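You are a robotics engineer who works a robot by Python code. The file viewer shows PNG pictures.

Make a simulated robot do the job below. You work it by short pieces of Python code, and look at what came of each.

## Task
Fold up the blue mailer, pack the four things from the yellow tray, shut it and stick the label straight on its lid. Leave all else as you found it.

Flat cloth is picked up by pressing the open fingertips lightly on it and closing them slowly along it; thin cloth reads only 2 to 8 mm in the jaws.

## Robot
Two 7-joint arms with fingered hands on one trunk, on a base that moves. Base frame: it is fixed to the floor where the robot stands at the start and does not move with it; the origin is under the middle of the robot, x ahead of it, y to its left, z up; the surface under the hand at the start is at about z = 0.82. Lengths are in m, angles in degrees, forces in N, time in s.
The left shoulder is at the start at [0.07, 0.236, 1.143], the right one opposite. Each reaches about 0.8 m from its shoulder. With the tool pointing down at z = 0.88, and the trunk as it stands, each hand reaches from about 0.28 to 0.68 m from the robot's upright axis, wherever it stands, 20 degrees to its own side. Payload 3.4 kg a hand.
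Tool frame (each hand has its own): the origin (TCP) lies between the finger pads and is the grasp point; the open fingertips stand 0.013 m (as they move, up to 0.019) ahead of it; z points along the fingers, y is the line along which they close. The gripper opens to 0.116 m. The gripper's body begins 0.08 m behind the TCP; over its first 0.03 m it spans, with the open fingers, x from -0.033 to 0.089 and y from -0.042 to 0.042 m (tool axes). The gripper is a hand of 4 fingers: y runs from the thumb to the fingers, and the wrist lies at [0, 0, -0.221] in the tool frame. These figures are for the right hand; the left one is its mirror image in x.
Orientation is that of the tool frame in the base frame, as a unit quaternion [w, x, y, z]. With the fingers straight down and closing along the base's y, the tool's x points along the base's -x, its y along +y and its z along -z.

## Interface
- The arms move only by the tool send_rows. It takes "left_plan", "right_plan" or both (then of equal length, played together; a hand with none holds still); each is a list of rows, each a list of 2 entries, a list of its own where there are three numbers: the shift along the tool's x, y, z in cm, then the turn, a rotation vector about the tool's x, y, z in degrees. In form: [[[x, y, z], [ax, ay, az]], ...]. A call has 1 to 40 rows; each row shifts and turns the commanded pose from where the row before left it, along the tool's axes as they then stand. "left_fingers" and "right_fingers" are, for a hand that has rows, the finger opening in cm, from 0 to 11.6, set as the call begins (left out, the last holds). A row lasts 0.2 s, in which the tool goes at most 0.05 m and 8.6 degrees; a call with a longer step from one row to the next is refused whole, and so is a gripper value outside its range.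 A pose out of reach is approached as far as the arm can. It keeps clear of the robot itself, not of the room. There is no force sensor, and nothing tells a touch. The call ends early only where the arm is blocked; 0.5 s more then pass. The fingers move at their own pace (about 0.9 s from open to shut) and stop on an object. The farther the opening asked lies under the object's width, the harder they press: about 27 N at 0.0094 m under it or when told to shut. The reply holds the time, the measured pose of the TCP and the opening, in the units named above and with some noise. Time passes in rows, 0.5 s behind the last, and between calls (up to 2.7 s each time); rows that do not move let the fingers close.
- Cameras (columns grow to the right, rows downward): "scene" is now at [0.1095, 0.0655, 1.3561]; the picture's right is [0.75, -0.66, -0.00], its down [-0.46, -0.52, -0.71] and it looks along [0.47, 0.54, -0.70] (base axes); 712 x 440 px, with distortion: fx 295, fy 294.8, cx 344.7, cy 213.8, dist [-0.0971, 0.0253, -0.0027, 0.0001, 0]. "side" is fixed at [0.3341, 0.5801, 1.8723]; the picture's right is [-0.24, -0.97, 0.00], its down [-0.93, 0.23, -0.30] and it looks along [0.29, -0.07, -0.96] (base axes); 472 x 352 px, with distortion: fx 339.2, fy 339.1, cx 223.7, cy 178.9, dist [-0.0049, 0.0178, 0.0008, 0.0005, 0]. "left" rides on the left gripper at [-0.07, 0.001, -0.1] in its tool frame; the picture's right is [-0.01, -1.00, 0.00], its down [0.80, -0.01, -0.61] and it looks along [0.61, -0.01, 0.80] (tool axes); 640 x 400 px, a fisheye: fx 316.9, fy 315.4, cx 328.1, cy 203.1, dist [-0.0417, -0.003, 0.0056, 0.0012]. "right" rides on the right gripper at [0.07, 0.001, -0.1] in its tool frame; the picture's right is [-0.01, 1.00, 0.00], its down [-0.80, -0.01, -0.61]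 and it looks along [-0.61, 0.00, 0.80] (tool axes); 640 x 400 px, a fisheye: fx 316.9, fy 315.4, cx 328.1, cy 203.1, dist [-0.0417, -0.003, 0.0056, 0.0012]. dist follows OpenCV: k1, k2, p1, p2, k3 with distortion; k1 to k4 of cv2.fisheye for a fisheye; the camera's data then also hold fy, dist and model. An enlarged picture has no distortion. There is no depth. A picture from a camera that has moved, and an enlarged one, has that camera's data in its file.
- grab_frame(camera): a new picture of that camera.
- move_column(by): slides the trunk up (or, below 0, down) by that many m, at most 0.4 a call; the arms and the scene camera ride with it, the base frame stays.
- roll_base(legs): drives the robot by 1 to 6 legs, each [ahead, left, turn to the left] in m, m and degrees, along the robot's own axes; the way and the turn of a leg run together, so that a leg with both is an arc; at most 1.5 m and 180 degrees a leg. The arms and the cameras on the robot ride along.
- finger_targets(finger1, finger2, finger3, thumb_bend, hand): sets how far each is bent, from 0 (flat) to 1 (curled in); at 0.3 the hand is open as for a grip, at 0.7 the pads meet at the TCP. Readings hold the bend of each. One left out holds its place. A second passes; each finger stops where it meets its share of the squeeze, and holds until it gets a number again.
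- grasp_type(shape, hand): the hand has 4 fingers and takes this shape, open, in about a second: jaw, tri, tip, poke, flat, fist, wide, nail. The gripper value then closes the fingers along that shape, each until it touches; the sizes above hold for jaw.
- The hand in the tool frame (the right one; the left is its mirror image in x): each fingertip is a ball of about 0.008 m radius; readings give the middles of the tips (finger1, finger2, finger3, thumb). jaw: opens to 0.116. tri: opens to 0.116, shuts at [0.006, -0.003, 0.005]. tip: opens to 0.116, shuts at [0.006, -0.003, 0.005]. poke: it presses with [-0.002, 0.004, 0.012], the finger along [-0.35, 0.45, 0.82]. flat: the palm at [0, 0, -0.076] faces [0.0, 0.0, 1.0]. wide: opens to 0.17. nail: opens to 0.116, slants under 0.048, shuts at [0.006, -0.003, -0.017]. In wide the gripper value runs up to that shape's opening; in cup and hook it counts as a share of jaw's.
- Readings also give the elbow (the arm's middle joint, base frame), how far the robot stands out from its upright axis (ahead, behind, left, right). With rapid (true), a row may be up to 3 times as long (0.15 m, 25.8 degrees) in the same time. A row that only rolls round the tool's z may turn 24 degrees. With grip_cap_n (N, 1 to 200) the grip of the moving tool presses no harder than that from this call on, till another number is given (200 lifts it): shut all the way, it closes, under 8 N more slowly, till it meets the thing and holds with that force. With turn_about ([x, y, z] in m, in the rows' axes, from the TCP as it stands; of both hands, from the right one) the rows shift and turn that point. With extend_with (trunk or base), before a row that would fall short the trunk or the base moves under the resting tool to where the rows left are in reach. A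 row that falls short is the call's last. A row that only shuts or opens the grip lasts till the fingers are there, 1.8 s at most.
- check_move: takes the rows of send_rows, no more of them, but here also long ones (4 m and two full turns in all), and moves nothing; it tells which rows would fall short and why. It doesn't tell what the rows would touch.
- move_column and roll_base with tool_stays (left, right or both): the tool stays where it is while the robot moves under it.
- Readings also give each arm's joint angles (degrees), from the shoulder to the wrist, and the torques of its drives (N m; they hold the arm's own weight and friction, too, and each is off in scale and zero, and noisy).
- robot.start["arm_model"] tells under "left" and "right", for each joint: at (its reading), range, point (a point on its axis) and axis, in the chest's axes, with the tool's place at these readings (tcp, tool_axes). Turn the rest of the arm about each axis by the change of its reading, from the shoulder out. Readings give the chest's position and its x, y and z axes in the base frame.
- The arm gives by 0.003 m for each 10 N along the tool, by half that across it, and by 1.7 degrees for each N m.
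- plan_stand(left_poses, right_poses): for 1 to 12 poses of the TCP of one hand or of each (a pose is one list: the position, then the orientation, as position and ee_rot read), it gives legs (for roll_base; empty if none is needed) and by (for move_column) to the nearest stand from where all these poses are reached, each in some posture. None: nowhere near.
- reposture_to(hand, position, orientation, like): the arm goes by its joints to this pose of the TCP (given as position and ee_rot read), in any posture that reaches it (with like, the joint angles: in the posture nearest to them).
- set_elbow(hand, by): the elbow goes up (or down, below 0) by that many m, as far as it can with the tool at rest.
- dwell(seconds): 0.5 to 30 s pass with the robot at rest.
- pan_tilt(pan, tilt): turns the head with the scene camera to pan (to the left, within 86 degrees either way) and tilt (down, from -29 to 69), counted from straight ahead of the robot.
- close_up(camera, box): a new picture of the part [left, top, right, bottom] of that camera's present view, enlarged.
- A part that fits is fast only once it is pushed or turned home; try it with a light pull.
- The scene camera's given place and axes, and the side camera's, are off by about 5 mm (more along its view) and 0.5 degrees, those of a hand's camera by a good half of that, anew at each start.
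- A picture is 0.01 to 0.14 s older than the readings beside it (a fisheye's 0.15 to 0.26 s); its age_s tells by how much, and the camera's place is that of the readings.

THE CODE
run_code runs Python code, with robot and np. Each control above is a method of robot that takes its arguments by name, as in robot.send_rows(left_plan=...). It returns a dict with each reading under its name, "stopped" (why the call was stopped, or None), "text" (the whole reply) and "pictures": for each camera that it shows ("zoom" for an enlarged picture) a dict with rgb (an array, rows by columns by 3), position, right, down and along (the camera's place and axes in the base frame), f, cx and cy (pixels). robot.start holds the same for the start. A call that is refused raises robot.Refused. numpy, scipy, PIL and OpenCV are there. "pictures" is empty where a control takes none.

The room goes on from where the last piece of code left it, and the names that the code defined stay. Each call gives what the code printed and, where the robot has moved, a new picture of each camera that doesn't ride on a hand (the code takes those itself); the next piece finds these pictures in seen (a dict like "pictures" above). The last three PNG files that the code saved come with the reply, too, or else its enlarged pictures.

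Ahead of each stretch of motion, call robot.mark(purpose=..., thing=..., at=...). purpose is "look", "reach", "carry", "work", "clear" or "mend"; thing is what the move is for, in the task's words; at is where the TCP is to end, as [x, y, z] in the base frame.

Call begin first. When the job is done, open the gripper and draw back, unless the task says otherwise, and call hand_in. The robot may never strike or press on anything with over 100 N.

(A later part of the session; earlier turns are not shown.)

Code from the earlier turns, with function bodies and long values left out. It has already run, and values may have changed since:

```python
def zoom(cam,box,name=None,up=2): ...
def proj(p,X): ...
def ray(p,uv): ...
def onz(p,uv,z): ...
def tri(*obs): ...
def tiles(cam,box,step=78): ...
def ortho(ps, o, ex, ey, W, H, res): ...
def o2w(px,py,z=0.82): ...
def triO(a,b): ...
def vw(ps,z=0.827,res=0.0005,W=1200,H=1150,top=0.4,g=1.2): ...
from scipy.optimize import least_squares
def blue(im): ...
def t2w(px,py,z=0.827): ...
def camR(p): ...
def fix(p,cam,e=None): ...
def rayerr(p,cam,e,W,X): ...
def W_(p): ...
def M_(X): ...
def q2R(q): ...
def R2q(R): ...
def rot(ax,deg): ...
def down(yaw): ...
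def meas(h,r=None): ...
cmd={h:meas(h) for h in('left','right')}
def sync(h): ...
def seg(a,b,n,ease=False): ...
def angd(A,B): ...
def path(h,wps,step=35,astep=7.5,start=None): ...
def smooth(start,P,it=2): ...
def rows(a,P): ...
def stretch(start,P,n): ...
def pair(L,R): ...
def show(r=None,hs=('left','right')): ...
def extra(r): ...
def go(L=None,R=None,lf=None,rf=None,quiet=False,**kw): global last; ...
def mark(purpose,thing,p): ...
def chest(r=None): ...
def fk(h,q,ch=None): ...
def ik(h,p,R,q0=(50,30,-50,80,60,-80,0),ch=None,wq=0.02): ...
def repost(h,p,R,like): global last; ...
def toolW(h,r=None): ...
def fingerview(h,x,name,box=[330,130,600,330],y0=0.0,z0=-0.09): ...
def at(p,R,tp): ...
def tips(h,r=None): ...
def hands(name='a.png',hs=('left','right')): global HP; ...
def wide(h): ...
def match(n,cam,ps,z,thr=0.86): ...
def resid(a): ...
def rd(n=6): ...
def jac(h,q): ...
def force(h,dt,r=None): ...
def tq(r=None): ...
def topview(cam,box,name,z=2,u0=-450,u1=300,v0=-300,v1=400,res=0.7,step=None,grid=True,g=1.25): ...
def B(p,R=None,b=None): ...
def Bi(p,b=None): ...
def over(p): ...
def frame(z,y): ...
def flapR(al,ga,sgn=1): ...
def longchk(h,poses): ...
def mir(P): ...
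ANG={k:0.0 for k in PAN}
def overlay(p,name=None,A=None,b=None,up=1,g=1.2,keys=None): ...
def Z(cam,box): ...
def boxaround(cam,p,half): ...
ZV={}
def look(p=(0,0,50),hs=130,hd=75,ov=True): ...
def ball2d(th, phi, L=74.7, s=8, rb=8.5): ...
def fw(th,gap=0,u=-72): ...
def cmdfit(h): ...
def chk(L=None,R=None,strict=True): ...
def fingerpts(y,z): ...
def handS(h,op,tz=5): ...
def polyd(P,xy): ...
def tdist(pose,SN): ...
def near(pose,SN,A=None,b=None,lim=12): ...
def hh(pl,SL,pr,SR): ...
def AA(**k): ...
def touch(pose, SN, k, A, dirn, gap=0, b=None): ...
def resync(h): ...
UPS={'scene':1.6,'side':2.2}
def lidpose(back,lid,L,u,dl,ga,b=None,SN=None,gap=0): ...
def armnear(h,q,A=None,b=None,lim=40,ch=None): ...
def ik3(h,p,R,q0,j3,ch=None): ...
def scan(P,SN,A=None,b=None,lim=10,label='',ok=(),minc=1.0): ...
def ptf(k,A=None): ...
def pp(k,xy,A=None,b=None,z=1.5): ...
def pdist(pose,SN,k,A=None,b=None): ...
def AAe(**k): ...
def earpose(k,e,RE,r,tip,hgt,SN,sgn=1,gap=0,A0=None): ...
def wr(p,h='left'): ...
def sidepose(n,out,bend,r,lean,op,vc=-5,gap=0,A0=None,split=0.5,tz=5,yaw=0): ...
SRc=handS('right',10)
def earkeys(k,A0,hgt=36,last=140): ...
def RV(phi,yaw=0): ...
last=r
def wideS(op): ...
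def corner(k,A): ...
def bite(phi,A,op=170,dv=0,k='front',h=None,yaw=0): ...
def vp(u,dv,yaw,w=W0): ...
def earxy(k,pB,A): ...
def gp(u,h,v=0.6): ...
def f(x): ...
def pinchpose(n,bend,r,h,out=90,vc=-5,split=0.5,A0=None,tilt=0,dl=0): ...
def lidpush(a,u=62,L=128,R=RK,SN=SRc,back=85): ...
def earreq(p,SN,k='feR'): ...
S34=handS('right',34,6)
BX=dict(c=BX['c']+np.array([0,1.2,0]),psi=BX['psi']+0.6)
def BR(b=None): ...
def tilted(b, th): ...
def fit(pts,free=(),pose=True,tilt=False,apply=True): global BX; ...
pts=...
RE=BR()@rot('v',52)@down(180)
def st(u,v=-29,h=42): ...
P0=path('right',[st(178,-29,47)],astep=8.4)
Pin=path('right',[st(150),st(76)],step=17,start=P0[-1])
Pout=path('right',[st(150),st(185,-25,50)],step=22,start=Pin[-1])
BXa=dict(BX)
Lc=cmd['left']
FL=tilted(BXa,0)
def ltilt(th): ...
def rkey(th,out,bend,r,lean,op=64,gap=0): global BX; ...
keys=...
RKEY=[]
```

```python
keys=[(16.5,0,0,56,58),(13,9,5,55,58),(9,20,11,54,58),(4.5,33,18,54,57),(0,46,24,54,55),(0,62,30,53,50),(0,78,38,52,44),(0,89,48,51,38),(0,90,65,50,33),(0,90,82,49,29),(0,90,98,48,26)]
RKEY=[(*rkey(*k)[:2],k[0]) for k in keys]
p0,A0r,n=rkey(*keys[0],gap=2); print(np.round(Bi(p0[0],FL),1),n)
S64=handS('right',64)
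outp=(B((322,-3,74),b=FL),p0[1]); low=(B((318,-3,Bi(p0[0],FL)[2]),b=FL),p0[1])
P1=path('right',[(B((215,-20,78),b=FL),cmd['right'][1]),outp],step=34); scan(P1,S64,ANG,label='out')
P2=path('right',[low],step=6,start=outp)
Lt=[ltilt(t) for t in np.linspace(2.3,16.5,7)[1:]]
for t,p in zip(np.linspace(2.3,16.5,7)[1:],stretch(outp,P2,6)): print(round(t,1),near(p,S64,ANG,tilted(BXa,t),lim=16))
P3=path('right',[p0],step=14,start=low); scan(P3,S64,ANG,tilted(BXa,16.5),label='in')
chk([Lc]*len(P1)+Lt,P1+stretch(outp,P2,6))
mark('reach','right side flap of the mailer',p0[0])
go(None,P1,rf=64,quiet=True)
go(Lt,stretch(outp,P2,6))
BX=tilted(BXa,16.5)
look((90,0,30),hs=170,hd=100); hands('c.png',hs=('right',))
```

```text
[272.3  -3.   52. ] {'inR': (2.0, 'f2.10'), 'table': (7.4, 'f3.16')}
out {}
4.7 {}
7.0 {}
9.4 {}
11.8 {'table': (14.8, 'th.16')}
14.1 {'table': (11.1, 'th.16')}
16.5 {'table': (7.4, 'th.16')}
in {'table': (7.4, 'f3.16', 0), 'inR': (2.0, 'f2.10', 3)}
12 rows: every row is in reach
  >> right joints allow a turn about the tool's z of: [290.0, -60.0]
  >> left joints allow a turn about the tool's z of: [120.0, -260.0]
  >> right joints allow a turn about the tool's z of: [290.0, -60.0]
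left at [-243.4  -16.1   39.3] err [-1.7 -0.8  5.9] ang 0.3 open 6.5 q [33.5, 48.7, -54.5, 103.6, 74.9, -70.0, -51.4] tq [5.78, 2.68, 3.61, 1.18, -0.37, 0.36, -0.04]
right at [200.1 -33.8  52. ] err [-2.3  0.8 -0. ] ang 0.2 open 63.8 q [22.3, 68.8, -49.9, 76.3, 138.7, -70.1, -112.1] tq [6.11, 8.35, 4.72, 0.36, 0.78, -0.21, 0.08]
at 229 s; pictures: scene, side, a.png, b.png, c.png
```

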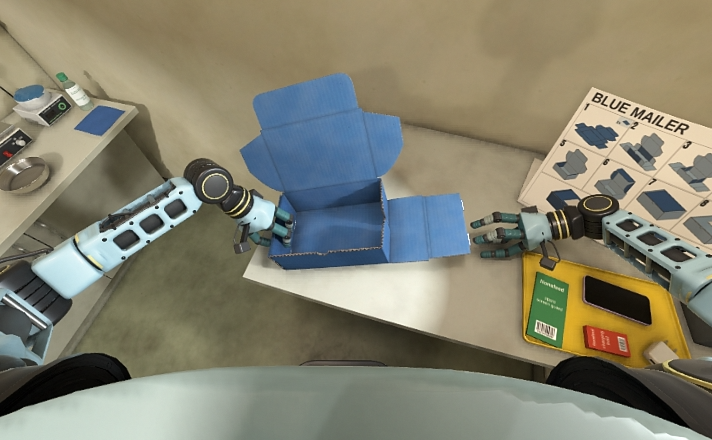

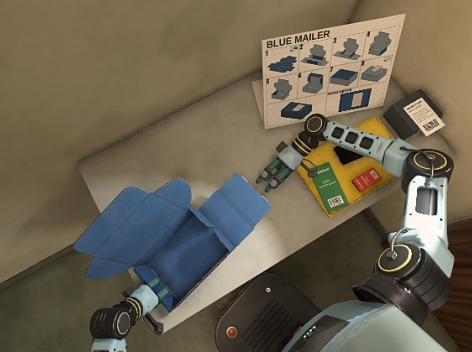

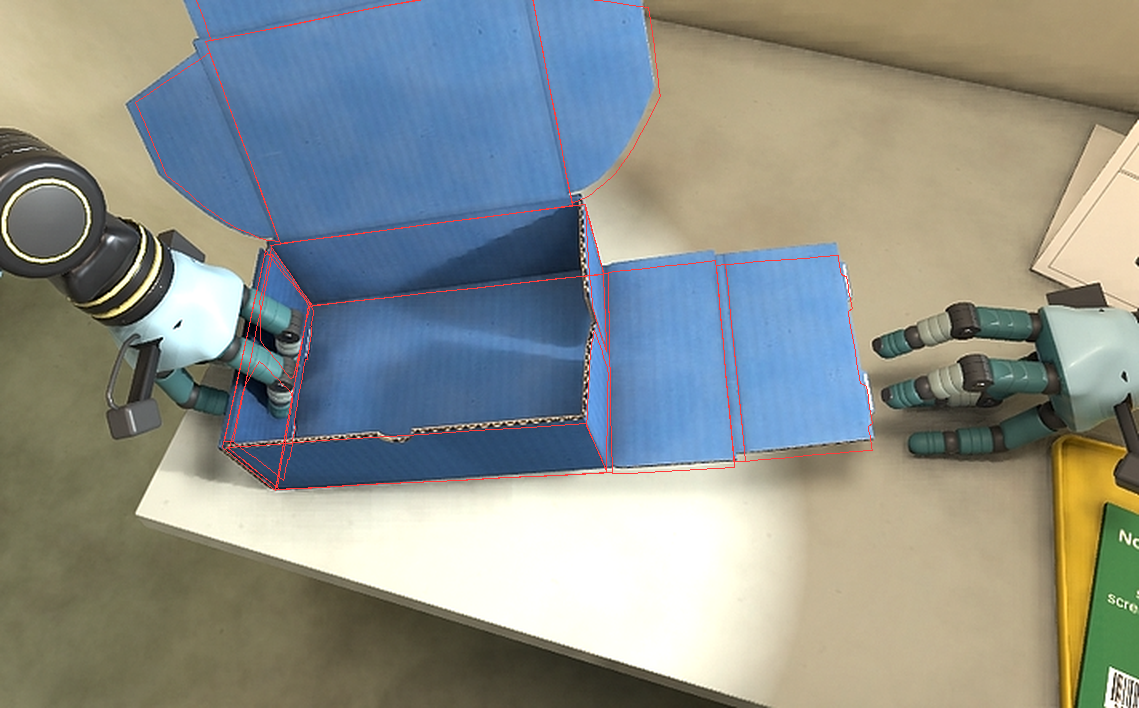

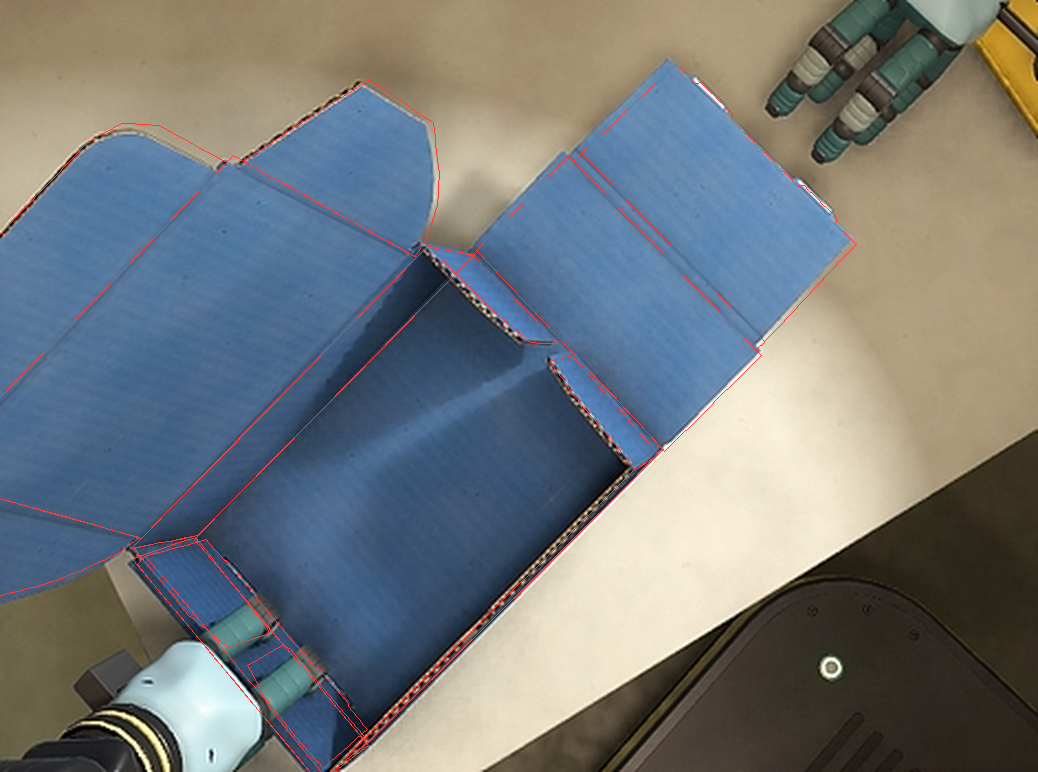

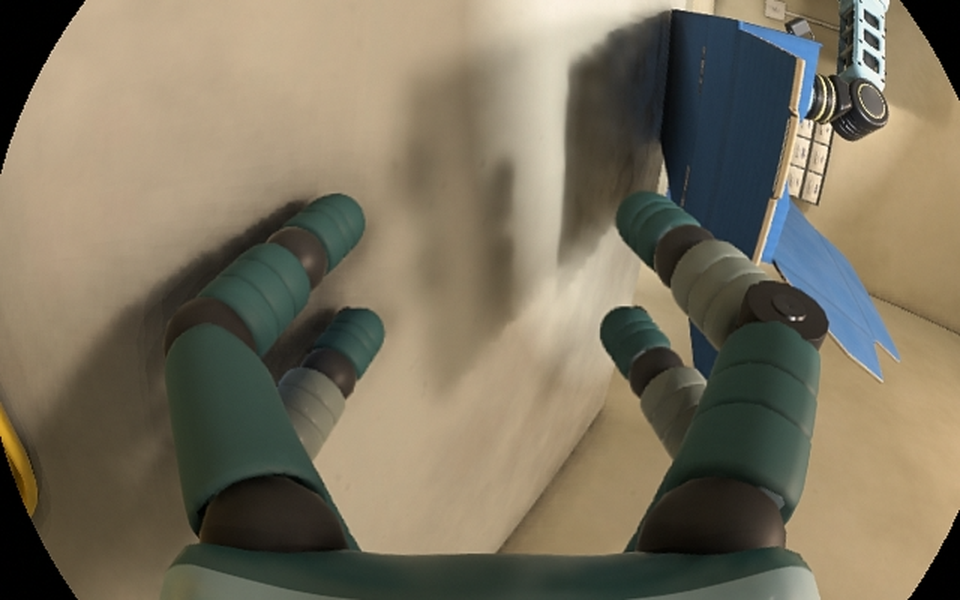

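```python
e=B((-119.5,0,0),b=BXa); BXa['psi']+=0.6; BXa['c']=e-BR(BXa)@np.array([-119.5,0,0]); FL=tilted(BXa,0)
def rkey(th,out,bend,r,lean,op=64,gap=0):
    global BX
    BX=tilted(BXa,th); p,A=sidepose('R',out,bend,r,lean+th,op,vc=0,gap=gap); n=near(p,handS('right',op),A,lim=9); BX=FL
    return p,A,n
keys=[(17,0,0,56,58),(13,9,5,55,58),(9,20,11,54,58),(4.5,33,18,54,57),(0,46,24,54,55),(0,62,30,53,50),(0,78,38,52,44),(0,88,48,51,38),(0,89,65,50,33),(0,89,82,49,29),(0,89,98,48,26)]
RKEY=[(*rkey(*k)[:2],k[0]) for k in keys]
p0=rkey(*keys[0],gap=1.5)[0]
P3=path('right',[p0],step=14)
Rr=[];Ll=[]
prev=p0; tp=16.5
for (p,A,th),tl in zip(RKEY[1:5],(12.5,8.5,4,-0.5)):
    Rr+=seg(prev,p,2); Ll+=[ltilt((tp+tl)/2),ltilt(tl)]; prev=p; tp=tl
Rs=path('right',[k[0] for k in RKEY[5:8]],step=17,start=prev)
chk([cmd['left']]*len(P3)+Ll,P3+Rr+Rs)
go(None,P3,quiet=True)
mark('work','right side wall of the mailer',Rs[-1][0])
go(Ll+[Ll[-1]]*len(Rs),Rr+Rs)
ANG.update(RKEY[7][1]); BX=FL
look((40,0,60),hs=150,hd=85); hands('c.png')
```

```text
20 rows: every row is in reach
  >> right joints allow a turn about the tool's z of: [290.0, -70.0]
  >> left joints allow a turn about the tool's z of: [140.0, -250.0]
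  >> right joints allow a turn about the tool's z of: [220.0, -120.0]
left at [-232.8  -15.9   34.4] err [-1.1  0.2  0.4] ang 1.1 open 8.0 q [40.4, 41.2, -61.9, 105.2, 60.0, -82.7, -37.3] tq [8.92, -0.4, 5.3, 3.74, 0.06, 0.25, -0.13]
right at [  8.  -13.  104.5] err [-0.   2.8  0.5] ang 0.5 open 63.9 q [45.8, 59.3, -64.9, 110.3, 93.9, -56.3, -50.2] tq [8.93, 0.26, 5.72, 2.76, 0.95, 0.83, 0.13]
at 235 s; pictures: scene, side, a.png, b.png, c.png
```

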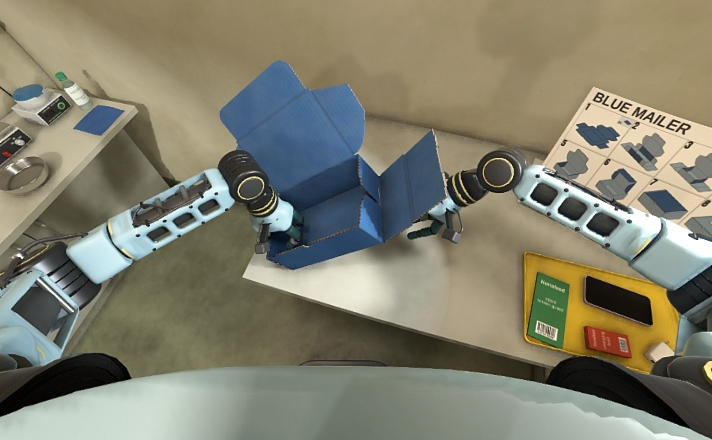

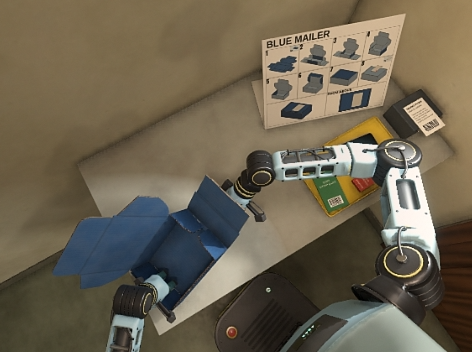

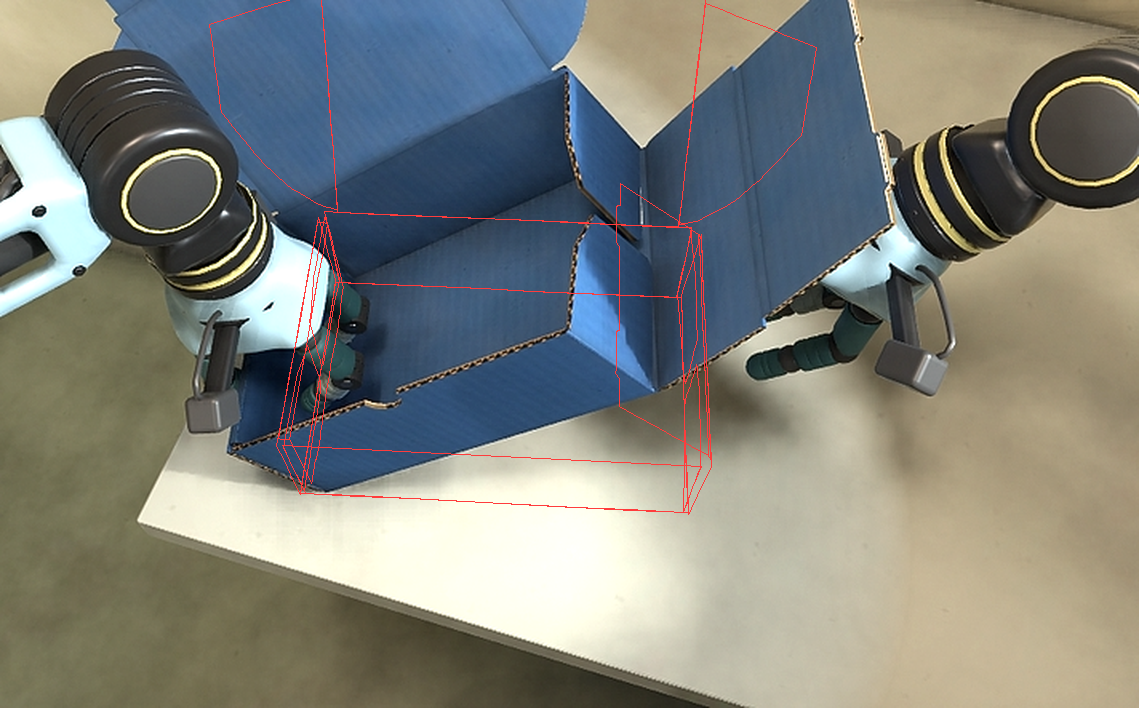

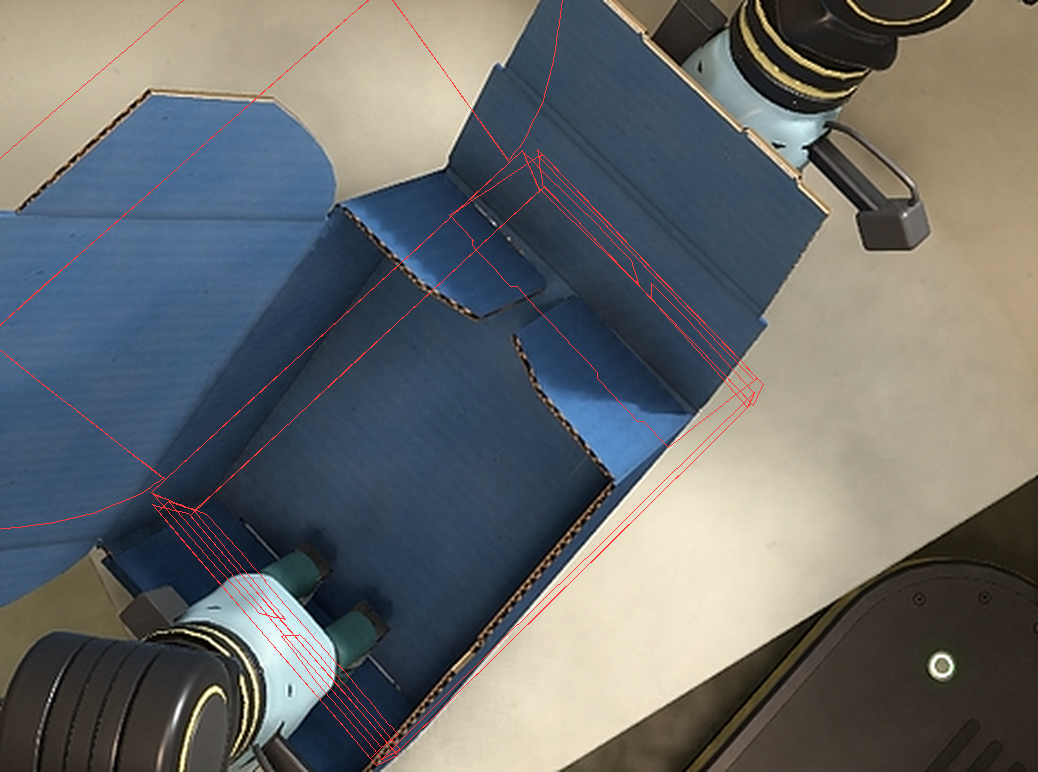

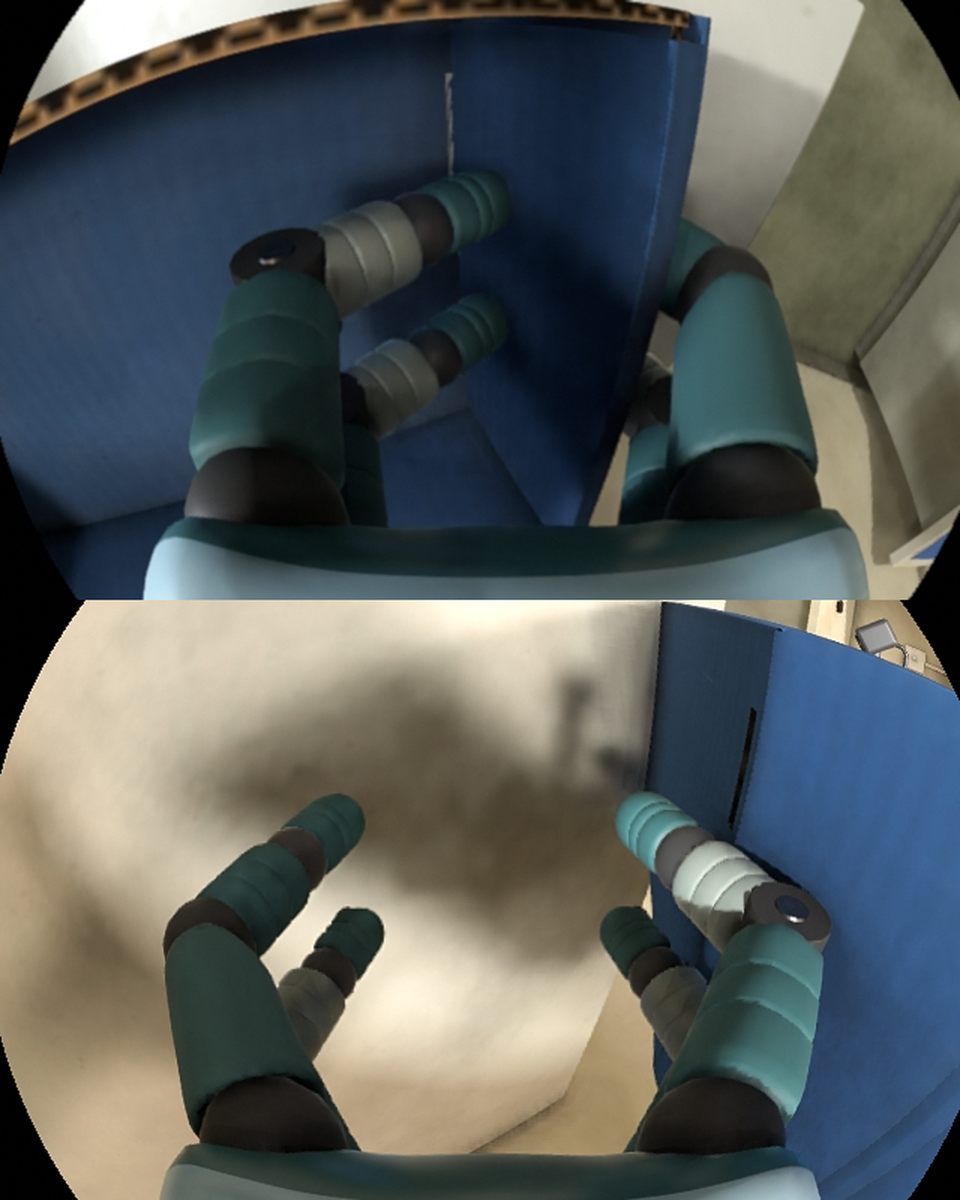

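```python
def fit6(pts,free=(),apply=True):
    global BX
    def unpack(x):
        b=dict(c=BX['c']+x[:3],psi=BX['psi']+x[3],th=BX.get('th',0)+x[4],ph=BX.get('ph',0)+x[5]); A=dict(ANG)
        for i,k in enumerate(free): A[k]=ANG[k]+x[6+i]
        return b,A
    def f(x):
        b,A=unpack(x); o=[]
        for cam,k,xy,px in pts:
            oo,d=ray(ZV[cam],(np.array(px)+0.5)/UPS.get(cam,1)-0.5); o.append(np.cross(d,W_(pp(k,xy,A,b,z=3 if k=='base' else 1.5))-oo)*1000)
        return np.r_[np.concatenate(o),0.003*x]
    s=least_squares(f,np.zeros(6+len(free)),loss='soft_l1'); b,A=unpack(s.x)
    print({k:np.round(v,1) for k,v in b.items()},{k:round(float(A[k]),1) for k in free},'res',np.round(np.linalg.norm(f(s.x)[:3*len(pts)].reshape(-1,3),axis=1),1))
    if apply: BX=b; ANG.update(A)
BX=tilted(FL,36); ANG.update(outR=25,spR=4,inR=4)
fit6([('side','front',(115,-150.7),(611,483)),('side','back',(115,151.2),(338,208)),('side','back',(-115,151.2),(103,545)),('side','outR',(118,-77),(693,413)),('side','outR',(118,77),(447,168)),('side','outR',(193,-77),(766,323)),('side','outR',(193,77),(497,65)),('side','inR',(272.2,-70.4),(829,212)),
('scene','front',(115,-150.7),(568,331)),('scene','front',(-115,-150.7),(230,454)),('scene','front',(-115,-76),(327,491)),('scene','outR',(118,-77),(655,390)),('scene','back',(115,151.2),(564,68)),('scene','outR',(118,77),(643,147)),('scene','outR',(193,-77),(765,324)),('scene','outR',(193,77),(732,67)),('scene','inR',(272.2,-70.4),(892,224))],free=['outR','inR','front','back'])
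print('left bottom edge',B((-119.5,-77,0)).round(1),B((-119.5,77,0)).round(1))
print(near(meas('right'),S64,ANG,lim=15),near(meas('left'),handS('left',4),ANG,lim=8))
print([np.round(Bi(x),1) for x in tips('left')])
overlay(ZV['scene'],'a.png',up=1.6)
```

```text
{'c': array([-125.3,   -4.2,   75.9]), 'psi': np.float64(-0.8), 'th': np.float64(37.9), 'ph': np.float64(-1.0)} {'outR': 20.7, 'inR': -0.8, 'front': 88.9, 'back': 85.1} res [1.3 0.7 3.8 1.3 1.2 0.7 0.3 0.7 1.3 1.1 0.7 1.8 0.2 1.3 1.  1.3 0.9]
left bottom edge [-221.5  -79.8    3.6] [-217.7   74.1    1.5]
{'base': (4.6, 'f1.12'), 'feR': (9.3, 'f1.11'), 'beR': (13.6, 'f2.11'), 'outR': (-2.4, 'f1.6')} {'feL': (-2.9, 'th.16'), 'beL': (-3.1, 'f3.16'), 'outL': (-6.3, 'f3.16'), 'spL': (-0.5, 'th.5'), 'inL': (-1.8, 'f1.16')}
[array([-105.8,  -32.8,   29.6]), array([-107.7,    5. ,   29.1]), array([-125. ,    5.7,   33.9]), array([-125.3,  -32.1,   34.4])]
at 235 s; pictures: a.png
```

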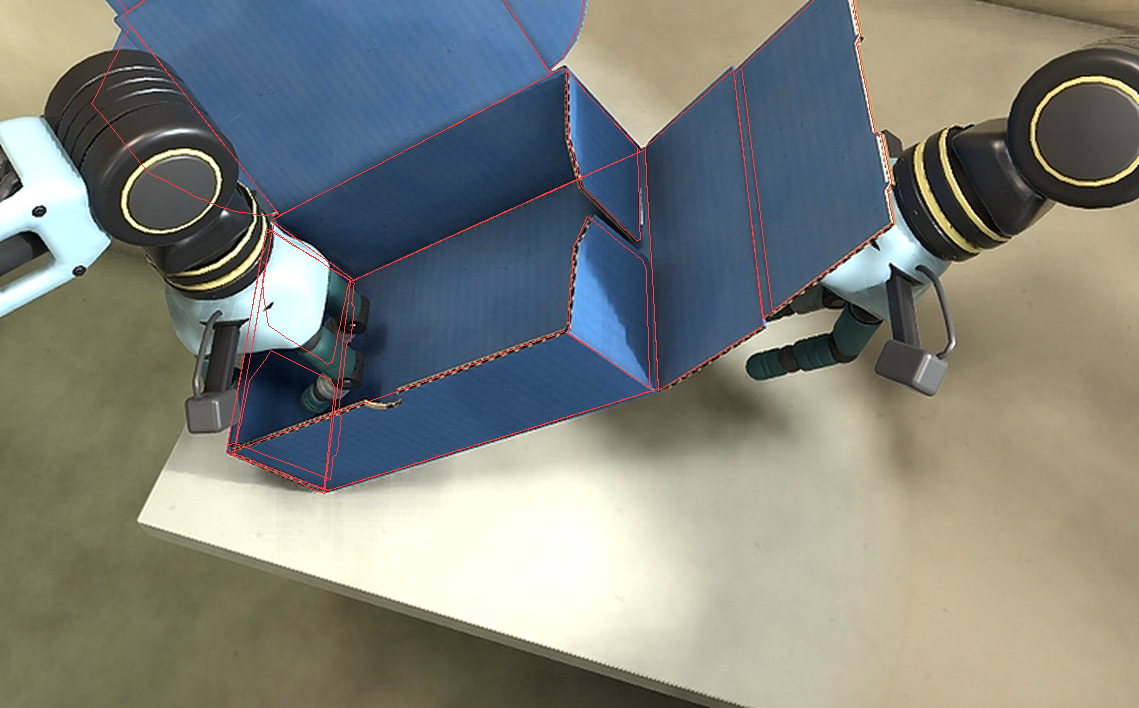

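```python
e=B((-119.5,0,0)); e[2]=0
FL=dict(psi=BX['psi'],th=0); FL['c']=e-rot('w',FL['psi'])@np.array([-119.5,0,0]); BXa=dict(FL); print(FL)
k4=rkey(0,46,24,54,55); k5=rkey(0,62,30,53,50); k6=rkey(0,78,38,52,44)
Pr=path('right',[k6[0],k5[0],k4[0]],step=14)
def resttilt(p,A):
    for th in np.arange(45,0,-0.5):
        b=tilted(FL,th)
        if min(pdist(p,S64,k,A,b)[0] for k in('base','outR','spR','inR'))<0: return th
A10=AA(outR=13,spR=1,inR=1)
print([resttilt(p,A10) for p in [cmd['right']]+Pr])
Lo=cmd['left']; Ls=(Lo[0]+[9,2,2],Lo[1])
S50=handS('left',50,7)
for th,p in((38,Lo),(30,Ls),(22,Ls)): print(th,near(p,S50,ANG,tilted(FL,th),lim=10))
mark('mend','the mailer, tipped in the left hand',Pr[-1][0])
go([Lo,Lo],None,lf=50,quiet=True)
go(seg(Lo,Ls,len(Pr)),Pr)
BX=tilted(FL,24); ANG.update(outR=13,spR=1,inR=1)
look((40,0,60),hs=170,hd=100)
```

```text
{'psi': np.float64(-0.8362099771677047), 'th': 0, 'c': array([-100.0998,   -4.5799,    0.    ])}
[np.float64(39.5), np.float64(37.5), np.float64(35.5), np.float64(34.0), np.float64(32.5), np.float64(30.0), np.float64(28.0), np.float64(25.5), np.float64(23.0), np.float64(21.0), np.float64(19.0)]
38 {'base': (0.8, 'f2.16'), 'outL': (6.8, 'f3.8'), 'spL': (7.9, 'f3.8')}
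30 {'base': (3.2, 'f2.16'), 'outL': (7.7, 'f3.5'), 'spL': (7.6, 'f3.5')}
22 {'base': (9.2, 'f2.16')}
  >> left joints allow a turn about the tool's z of: [140.0, -250.0]
  >> left joints allow a turn about the tool's z of: [140.0, -250.0]
  >> right joints allow a turn about the tool's z of: [280.0, -80.0]
left at [-222.8  -15.8   36.9] err [-0.2 -1.8  0.9] ang 0.2 open 50.6 q [41.5, 39.0, -62.8, 104.7, 58.7, -84.6, -35.7] tq [9.85, 0.7, 5.76, 3.42, -0.05, 0.15, -0.08]
right at [127.7  -7.1  78.7] err [-0.1  0.8  0.2] ang 0.3 open 63.9 q [32.9, 66.2, -56.1, 86.9, 130.1, -64.0, -97.6] tq [7.11, 5.72, 5.2, 1.15, 0.81, -0.03, 0.06]
at 240 s; pictures: scene, side, a.png, b.png
```

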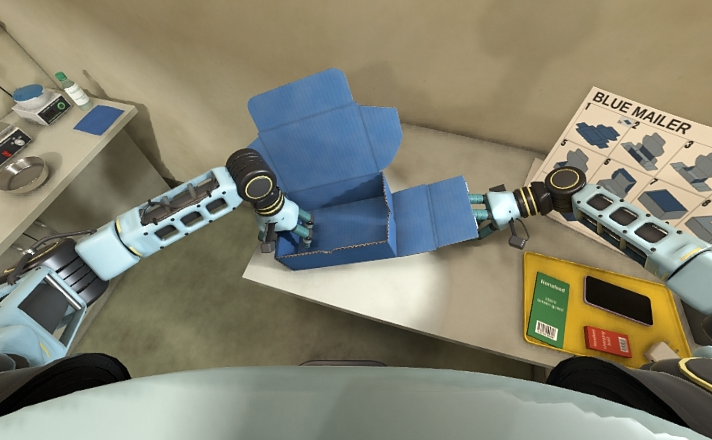

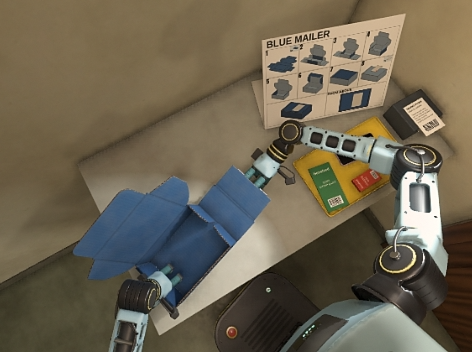

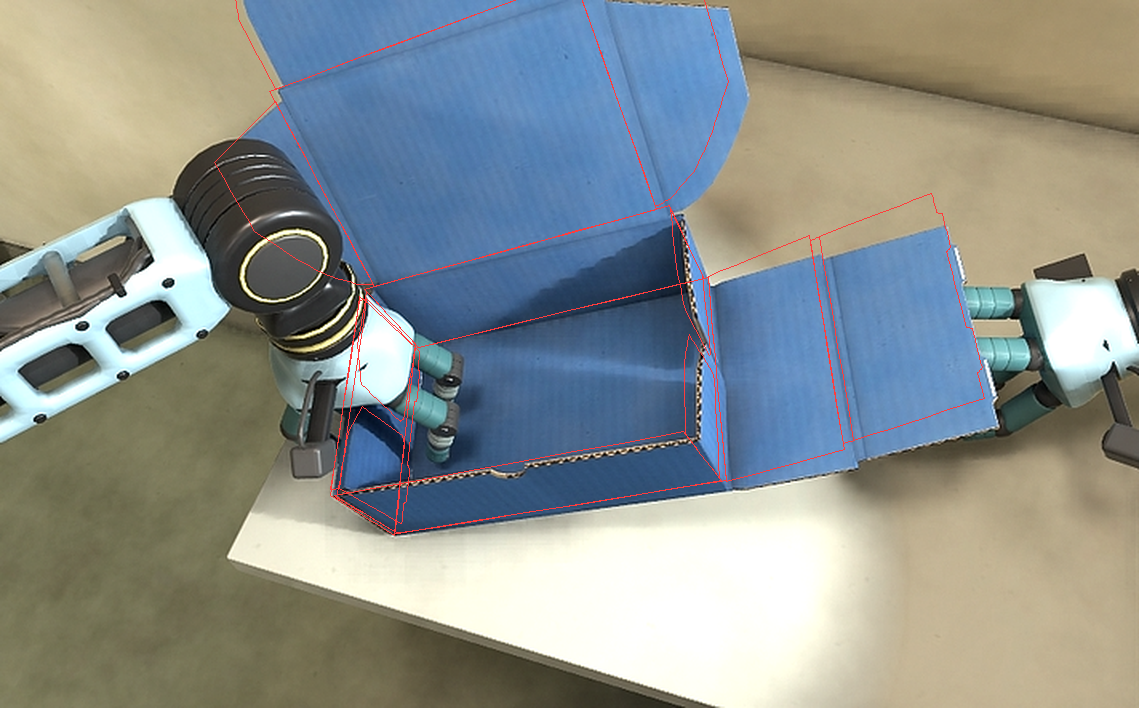

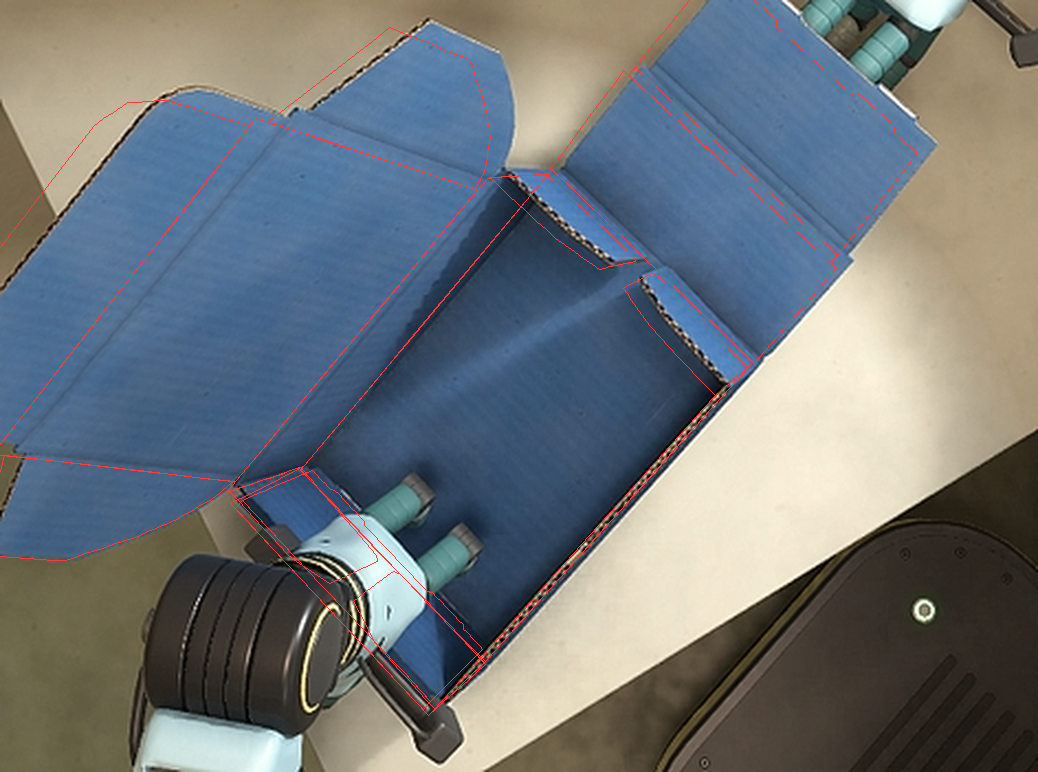

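```python
BX=tilted(FL,20.5); ANG.update(outR=8)
fit([('side','front',(115,-150.7),(725,385)),('side','front',(-115,-150.7),(437,706)),('side','back',(115,151.2),(506,173)),('side','back',(-115,151.2),(236,485)),('side','outR',(193,-77),(853,258)),('side','outR',(193,77),(640,68)),('side','inR',(272.2,-70.4),(937,146)),
('scene','front',(115,-150.7),(696,440)),('scene','front',(-115,-150.7),(339,495)),('scene','back',(115,151.2),(680,216)),('scene','outR',(193,-77),(858,469)),('scene','outR',(193,77),(822,253)),('scene','inR',(272.2,-70.4),(997,429)),('scene','inR',(272.2,70.4),(946,227))],free=['outR','inR'],tilt=True)
TH=BX['th']; FL=tilted(BX,0); BXa=dict(FL); BT=dict(BX)
S20=handS('left',20)
RP=BR(FL)@rot('v',-9)@down(0)
def lp(u,h,b=FL,v=-4): return at(B((u,v,h),b=b),RP,[0,-18,5])
c=cmd['left']
up1=(c[0]+BR(BT)@[0,0,62],c[1])
over_=(B((-55,-6,100),b=BT),RP)
Pa=path('left',[up1,(B((-85,-8,104),b=BT),RP)],step=24); scan(Pa,S50,ANG,BT,label='up')
tch=at(B((-30,-4,15),b=BT),RP,[0,18,5])
Pb=path('left',[over_,(tch[0]+[-4,0,30],RP),tch],step=22,start=Pa[-1]); Pb=smooth(Pa[-1],Pb,1)
scan(Pb[:2],S50,ANG,BT,label='over'); scan(Pb,S20,ANG,BT,label='down')
fin=lp(-52,11-6)
Pc=path('left',[fin],step=7,start=tch); print(len(Pc),np.round(Bi(fin[0],FL),1),near(lp(-52,11.5),S20,ANG,FL,lim=20))
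chk(Pa+Pb+Pc)
mark('reach','floor of the mailer',fin[0])
go(Pa,None,quiet=True); go(Pb,None,lf=20,quiet=True)
mark('work','floor and right flap of the mailer',fin[0])
go(Pc+[fin],None)
BX=FL; ANG.update(outR=50,spR=8,inR=8)
look((40,0,60),hs=170,hd=100)
```

```text
c [-107.2   -5.3   43.8] psi -1.1 th 21.5 {'outR': 6.6, 'inR': 1.0} res [1.9 0.7 2.  1.5 2.5 1.3 0.6 0.3 0.7 0.9 1.8 2.1 1.  0.4]
up {}
over {}
down {'base': (4.0, 'f2.16', 6)}
7 [-35.   -4.   12.8] {'base': (0.5, 'f3.16'), 'feL': (19.6, 'th.6'), 'beL': (19.6, 'f3.6'), 'inL': (16.2, 'f3.6'), 'table': (3.5, 'f3.16')}
19 rows: every row is in reach
  >> left joints allow a turn about the tool's z of: [140.0, -220.0]
  >> left joints allow a turn about the tool's z of: [150.0, -230.0]
  >> left joints allow a turn about the tool's z of: [150.0, -230.0]
left at [-137.6  -10.5   20.6] err [-3.6 -1.7  7.8] ang 0.9 open 21.4 q [44.7, 22.4, -68.1, 92.9, 52.9, -85.3, -29.6] tq [3.33, -2.71, 0.0, 0.23, 0.43, 1.26, -0.1]
right at [126.8  -7.1  79.3] err [-1.   0.8  0.8] ang 0.3 open 63.9 q [33.0, 65.9, -56.1, 86.5, 130.0, -64.2, -97.6] tq [8.17, 5.27, 5.21, 0.96, 0.92, -0.13, 0.06]
at 246 s; pictures: scene, side, a.png, b.png
```

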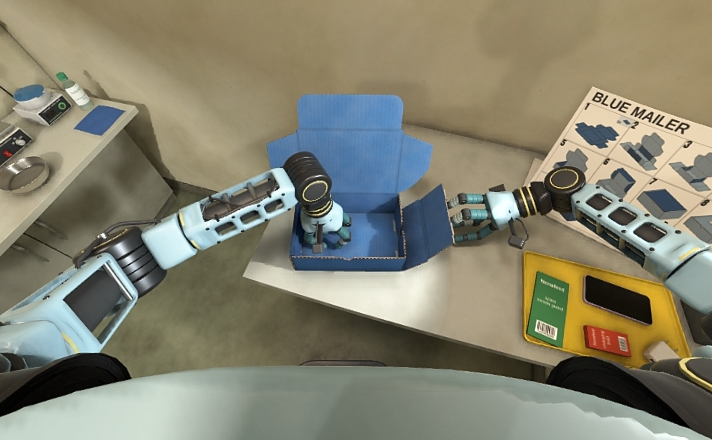

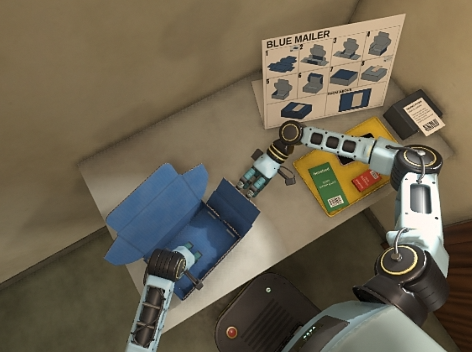

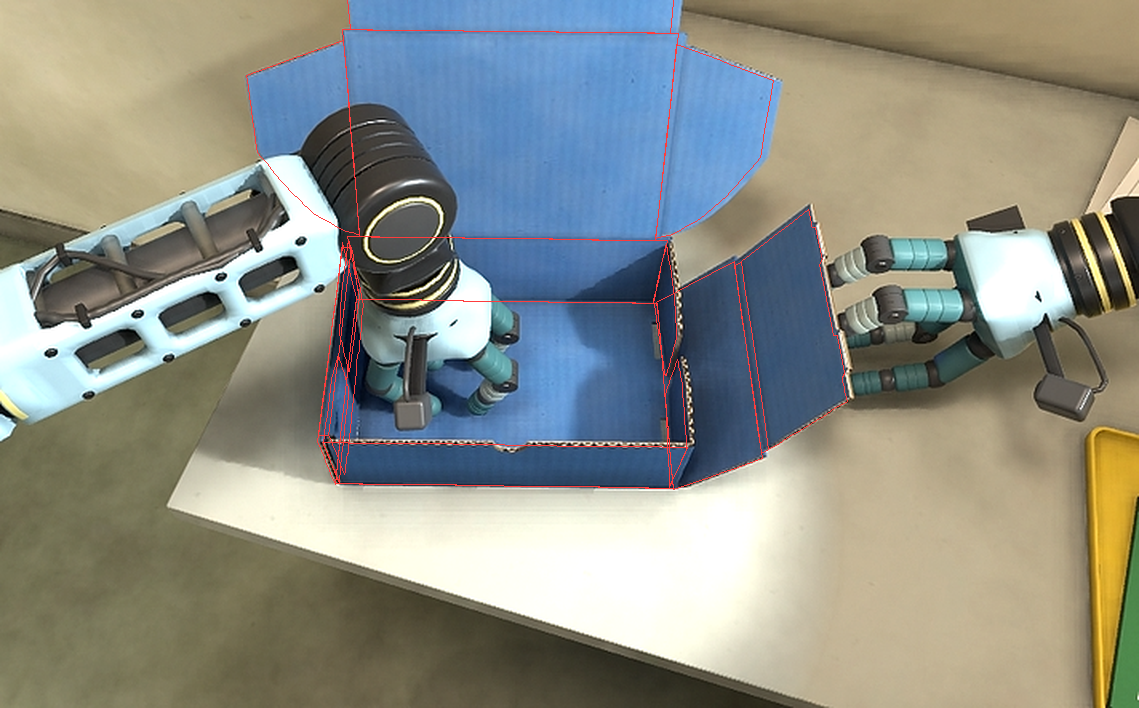

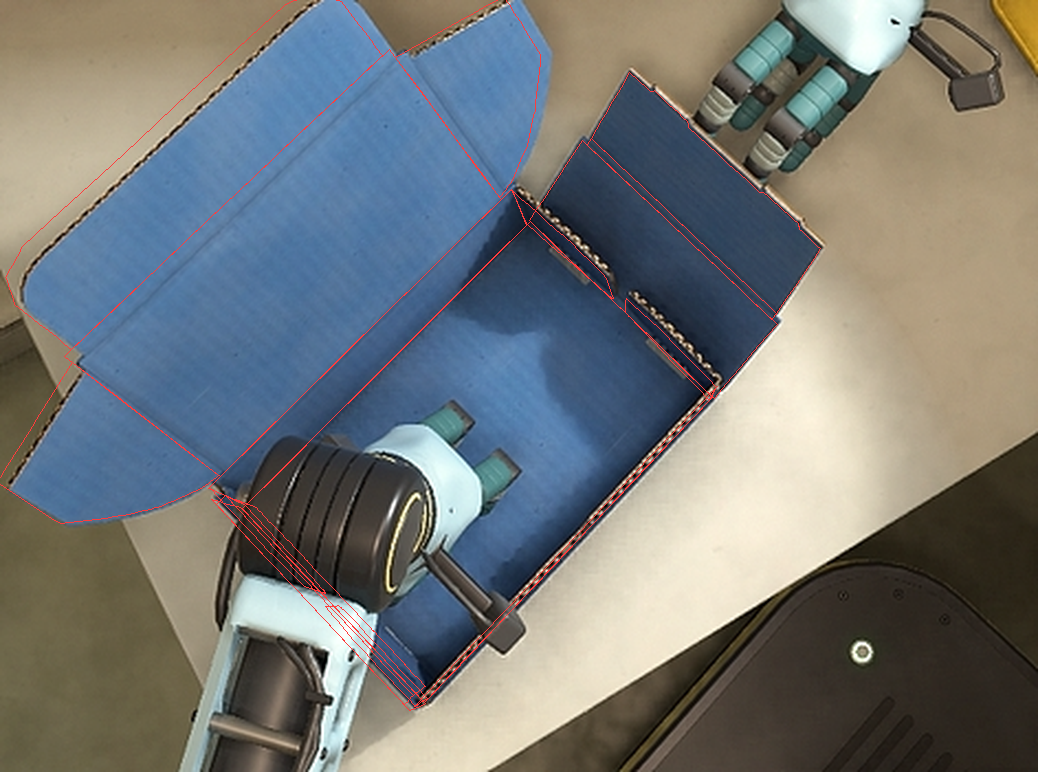

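```python
fit([('side','front',(115,-150.7),(716,384)),('side','front',(-115,-150.7),(423,703)),('side','back',(115,151.2),(517,188)),('side','back',(-115,151.2),(214,486)),('side','outR',(193,-77),(780,321)),('side','outR',(193,77),(583,138)),('side','inR',(272.2,-70.4),(823,247)),('side','inR',(272.2,70.4),(630,70)),
('scene','front',(115,-150.7),(692,445)),('scene','front',(-115,-150.7),(326,440)),('scene','back',(115,151.2),(669,238)),('scene','outR',(193,-77),(766,457)),('scene','outR',(193,77),(733,257)),('scene','inR',(272.2,-70.4),(852,396)),('scene','inR',(272.2,70.4),(811,205)),('scene','outR',(118,-77),(679,488))],free=['outR','inR','front','back'])
FL=dict(BX); BXa=dict(FL)
keys=[(0,63,24,55,50),(0,78,34,54,44),(0,88,47,52,38),(0,89,64,51,33),(0,89,81,50,29),(0,89,97,49,26)]
RKEY=[rkey(*k) for k in keys]
for p,A,n in RKEY: print(np.round(Bi(p[0]),1),n,hh(cmd['left'],S20,p,S64),'free edge',np.round(min(pdist(meas('left'),S20,'inR',A)[:1]),1))
P=path('right',[k[0] for k in RKEY],step=15)
chk(None,P)
mark('work','right side wall of the mailer',P[-1][0])
go(None,P)
ANG.update(RKEY[-1][1])
look((60,0,60),hs=130,hd=75); hands('c.png')
```

```text
c [-96.1  -5.7   0. ] psi -0.7 th 0.0 {'outR': 51.8, 'inR': 5.7, 'front': 89.5, 'back': 85.5} res [2.7 2.  1.9 0.4 1.2 0.7 1.4 0.5 0.6 2.1 2.2 0.7 2.4 1.7 1.1 1. ]
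[195.6  -0.  101.5] {'inR': (0.0, 'f2.16')} (164, 'f2.6', 'f2.16') free edge 145.3
[153.9  -0.  110.7] {'inR': (0.0, 'f1.16')} (127, 'palm', 'f2.16') free edge 120.0
[122.8  -0.  105.2] {'inR': (0.0, 'f1.16')} (92, 'palm', 'f2.16') free edge 78.8
[111.2  -0.   96. ] {'inR': (0.0, 'f1.16')} (77, 'f2.4', 'f2.16') free edge 60.4
[105.1  -0.   84.5] {'inR': (0.0, 'f1.16')} (63, 'f2.5', 'f2.16') free edge 43.9
[103.   -0.   72.1] {'outR': (8.4, 'th.16'), 'inR': (0.0, 'f2.16')} (54, 'f2.6', 'f2.16') free edge 33.8
12 rows: every row is in reach
  >> right joints allow a turn about the tool's z of: [220.0, -130.0]
left at [-135.1   -9.7   21.8] err [-1.1 -1.   9. ] ang 0.9 open 20.9 q [44.7, 22.3, -68.1, 92.8, 52.8, -85.2, -29.5] tq [2.5, -0.16, -0.37, -0.63, -0.03, 0.78, -0.16]
right at [ 6.1 -6.6 73.6] err [-0.8  0.4  1.5] ang 0.7 open 64.2 q [51.3, 51.4, -70.9, 105.6, 82.3, -64.5, -43.0] tq [8.77, 1.05, 4.4, 1.74, 0.38, 0.18, 0.01]
at 249 s; pictures: scene, side, a.png, b.png, c.png
```

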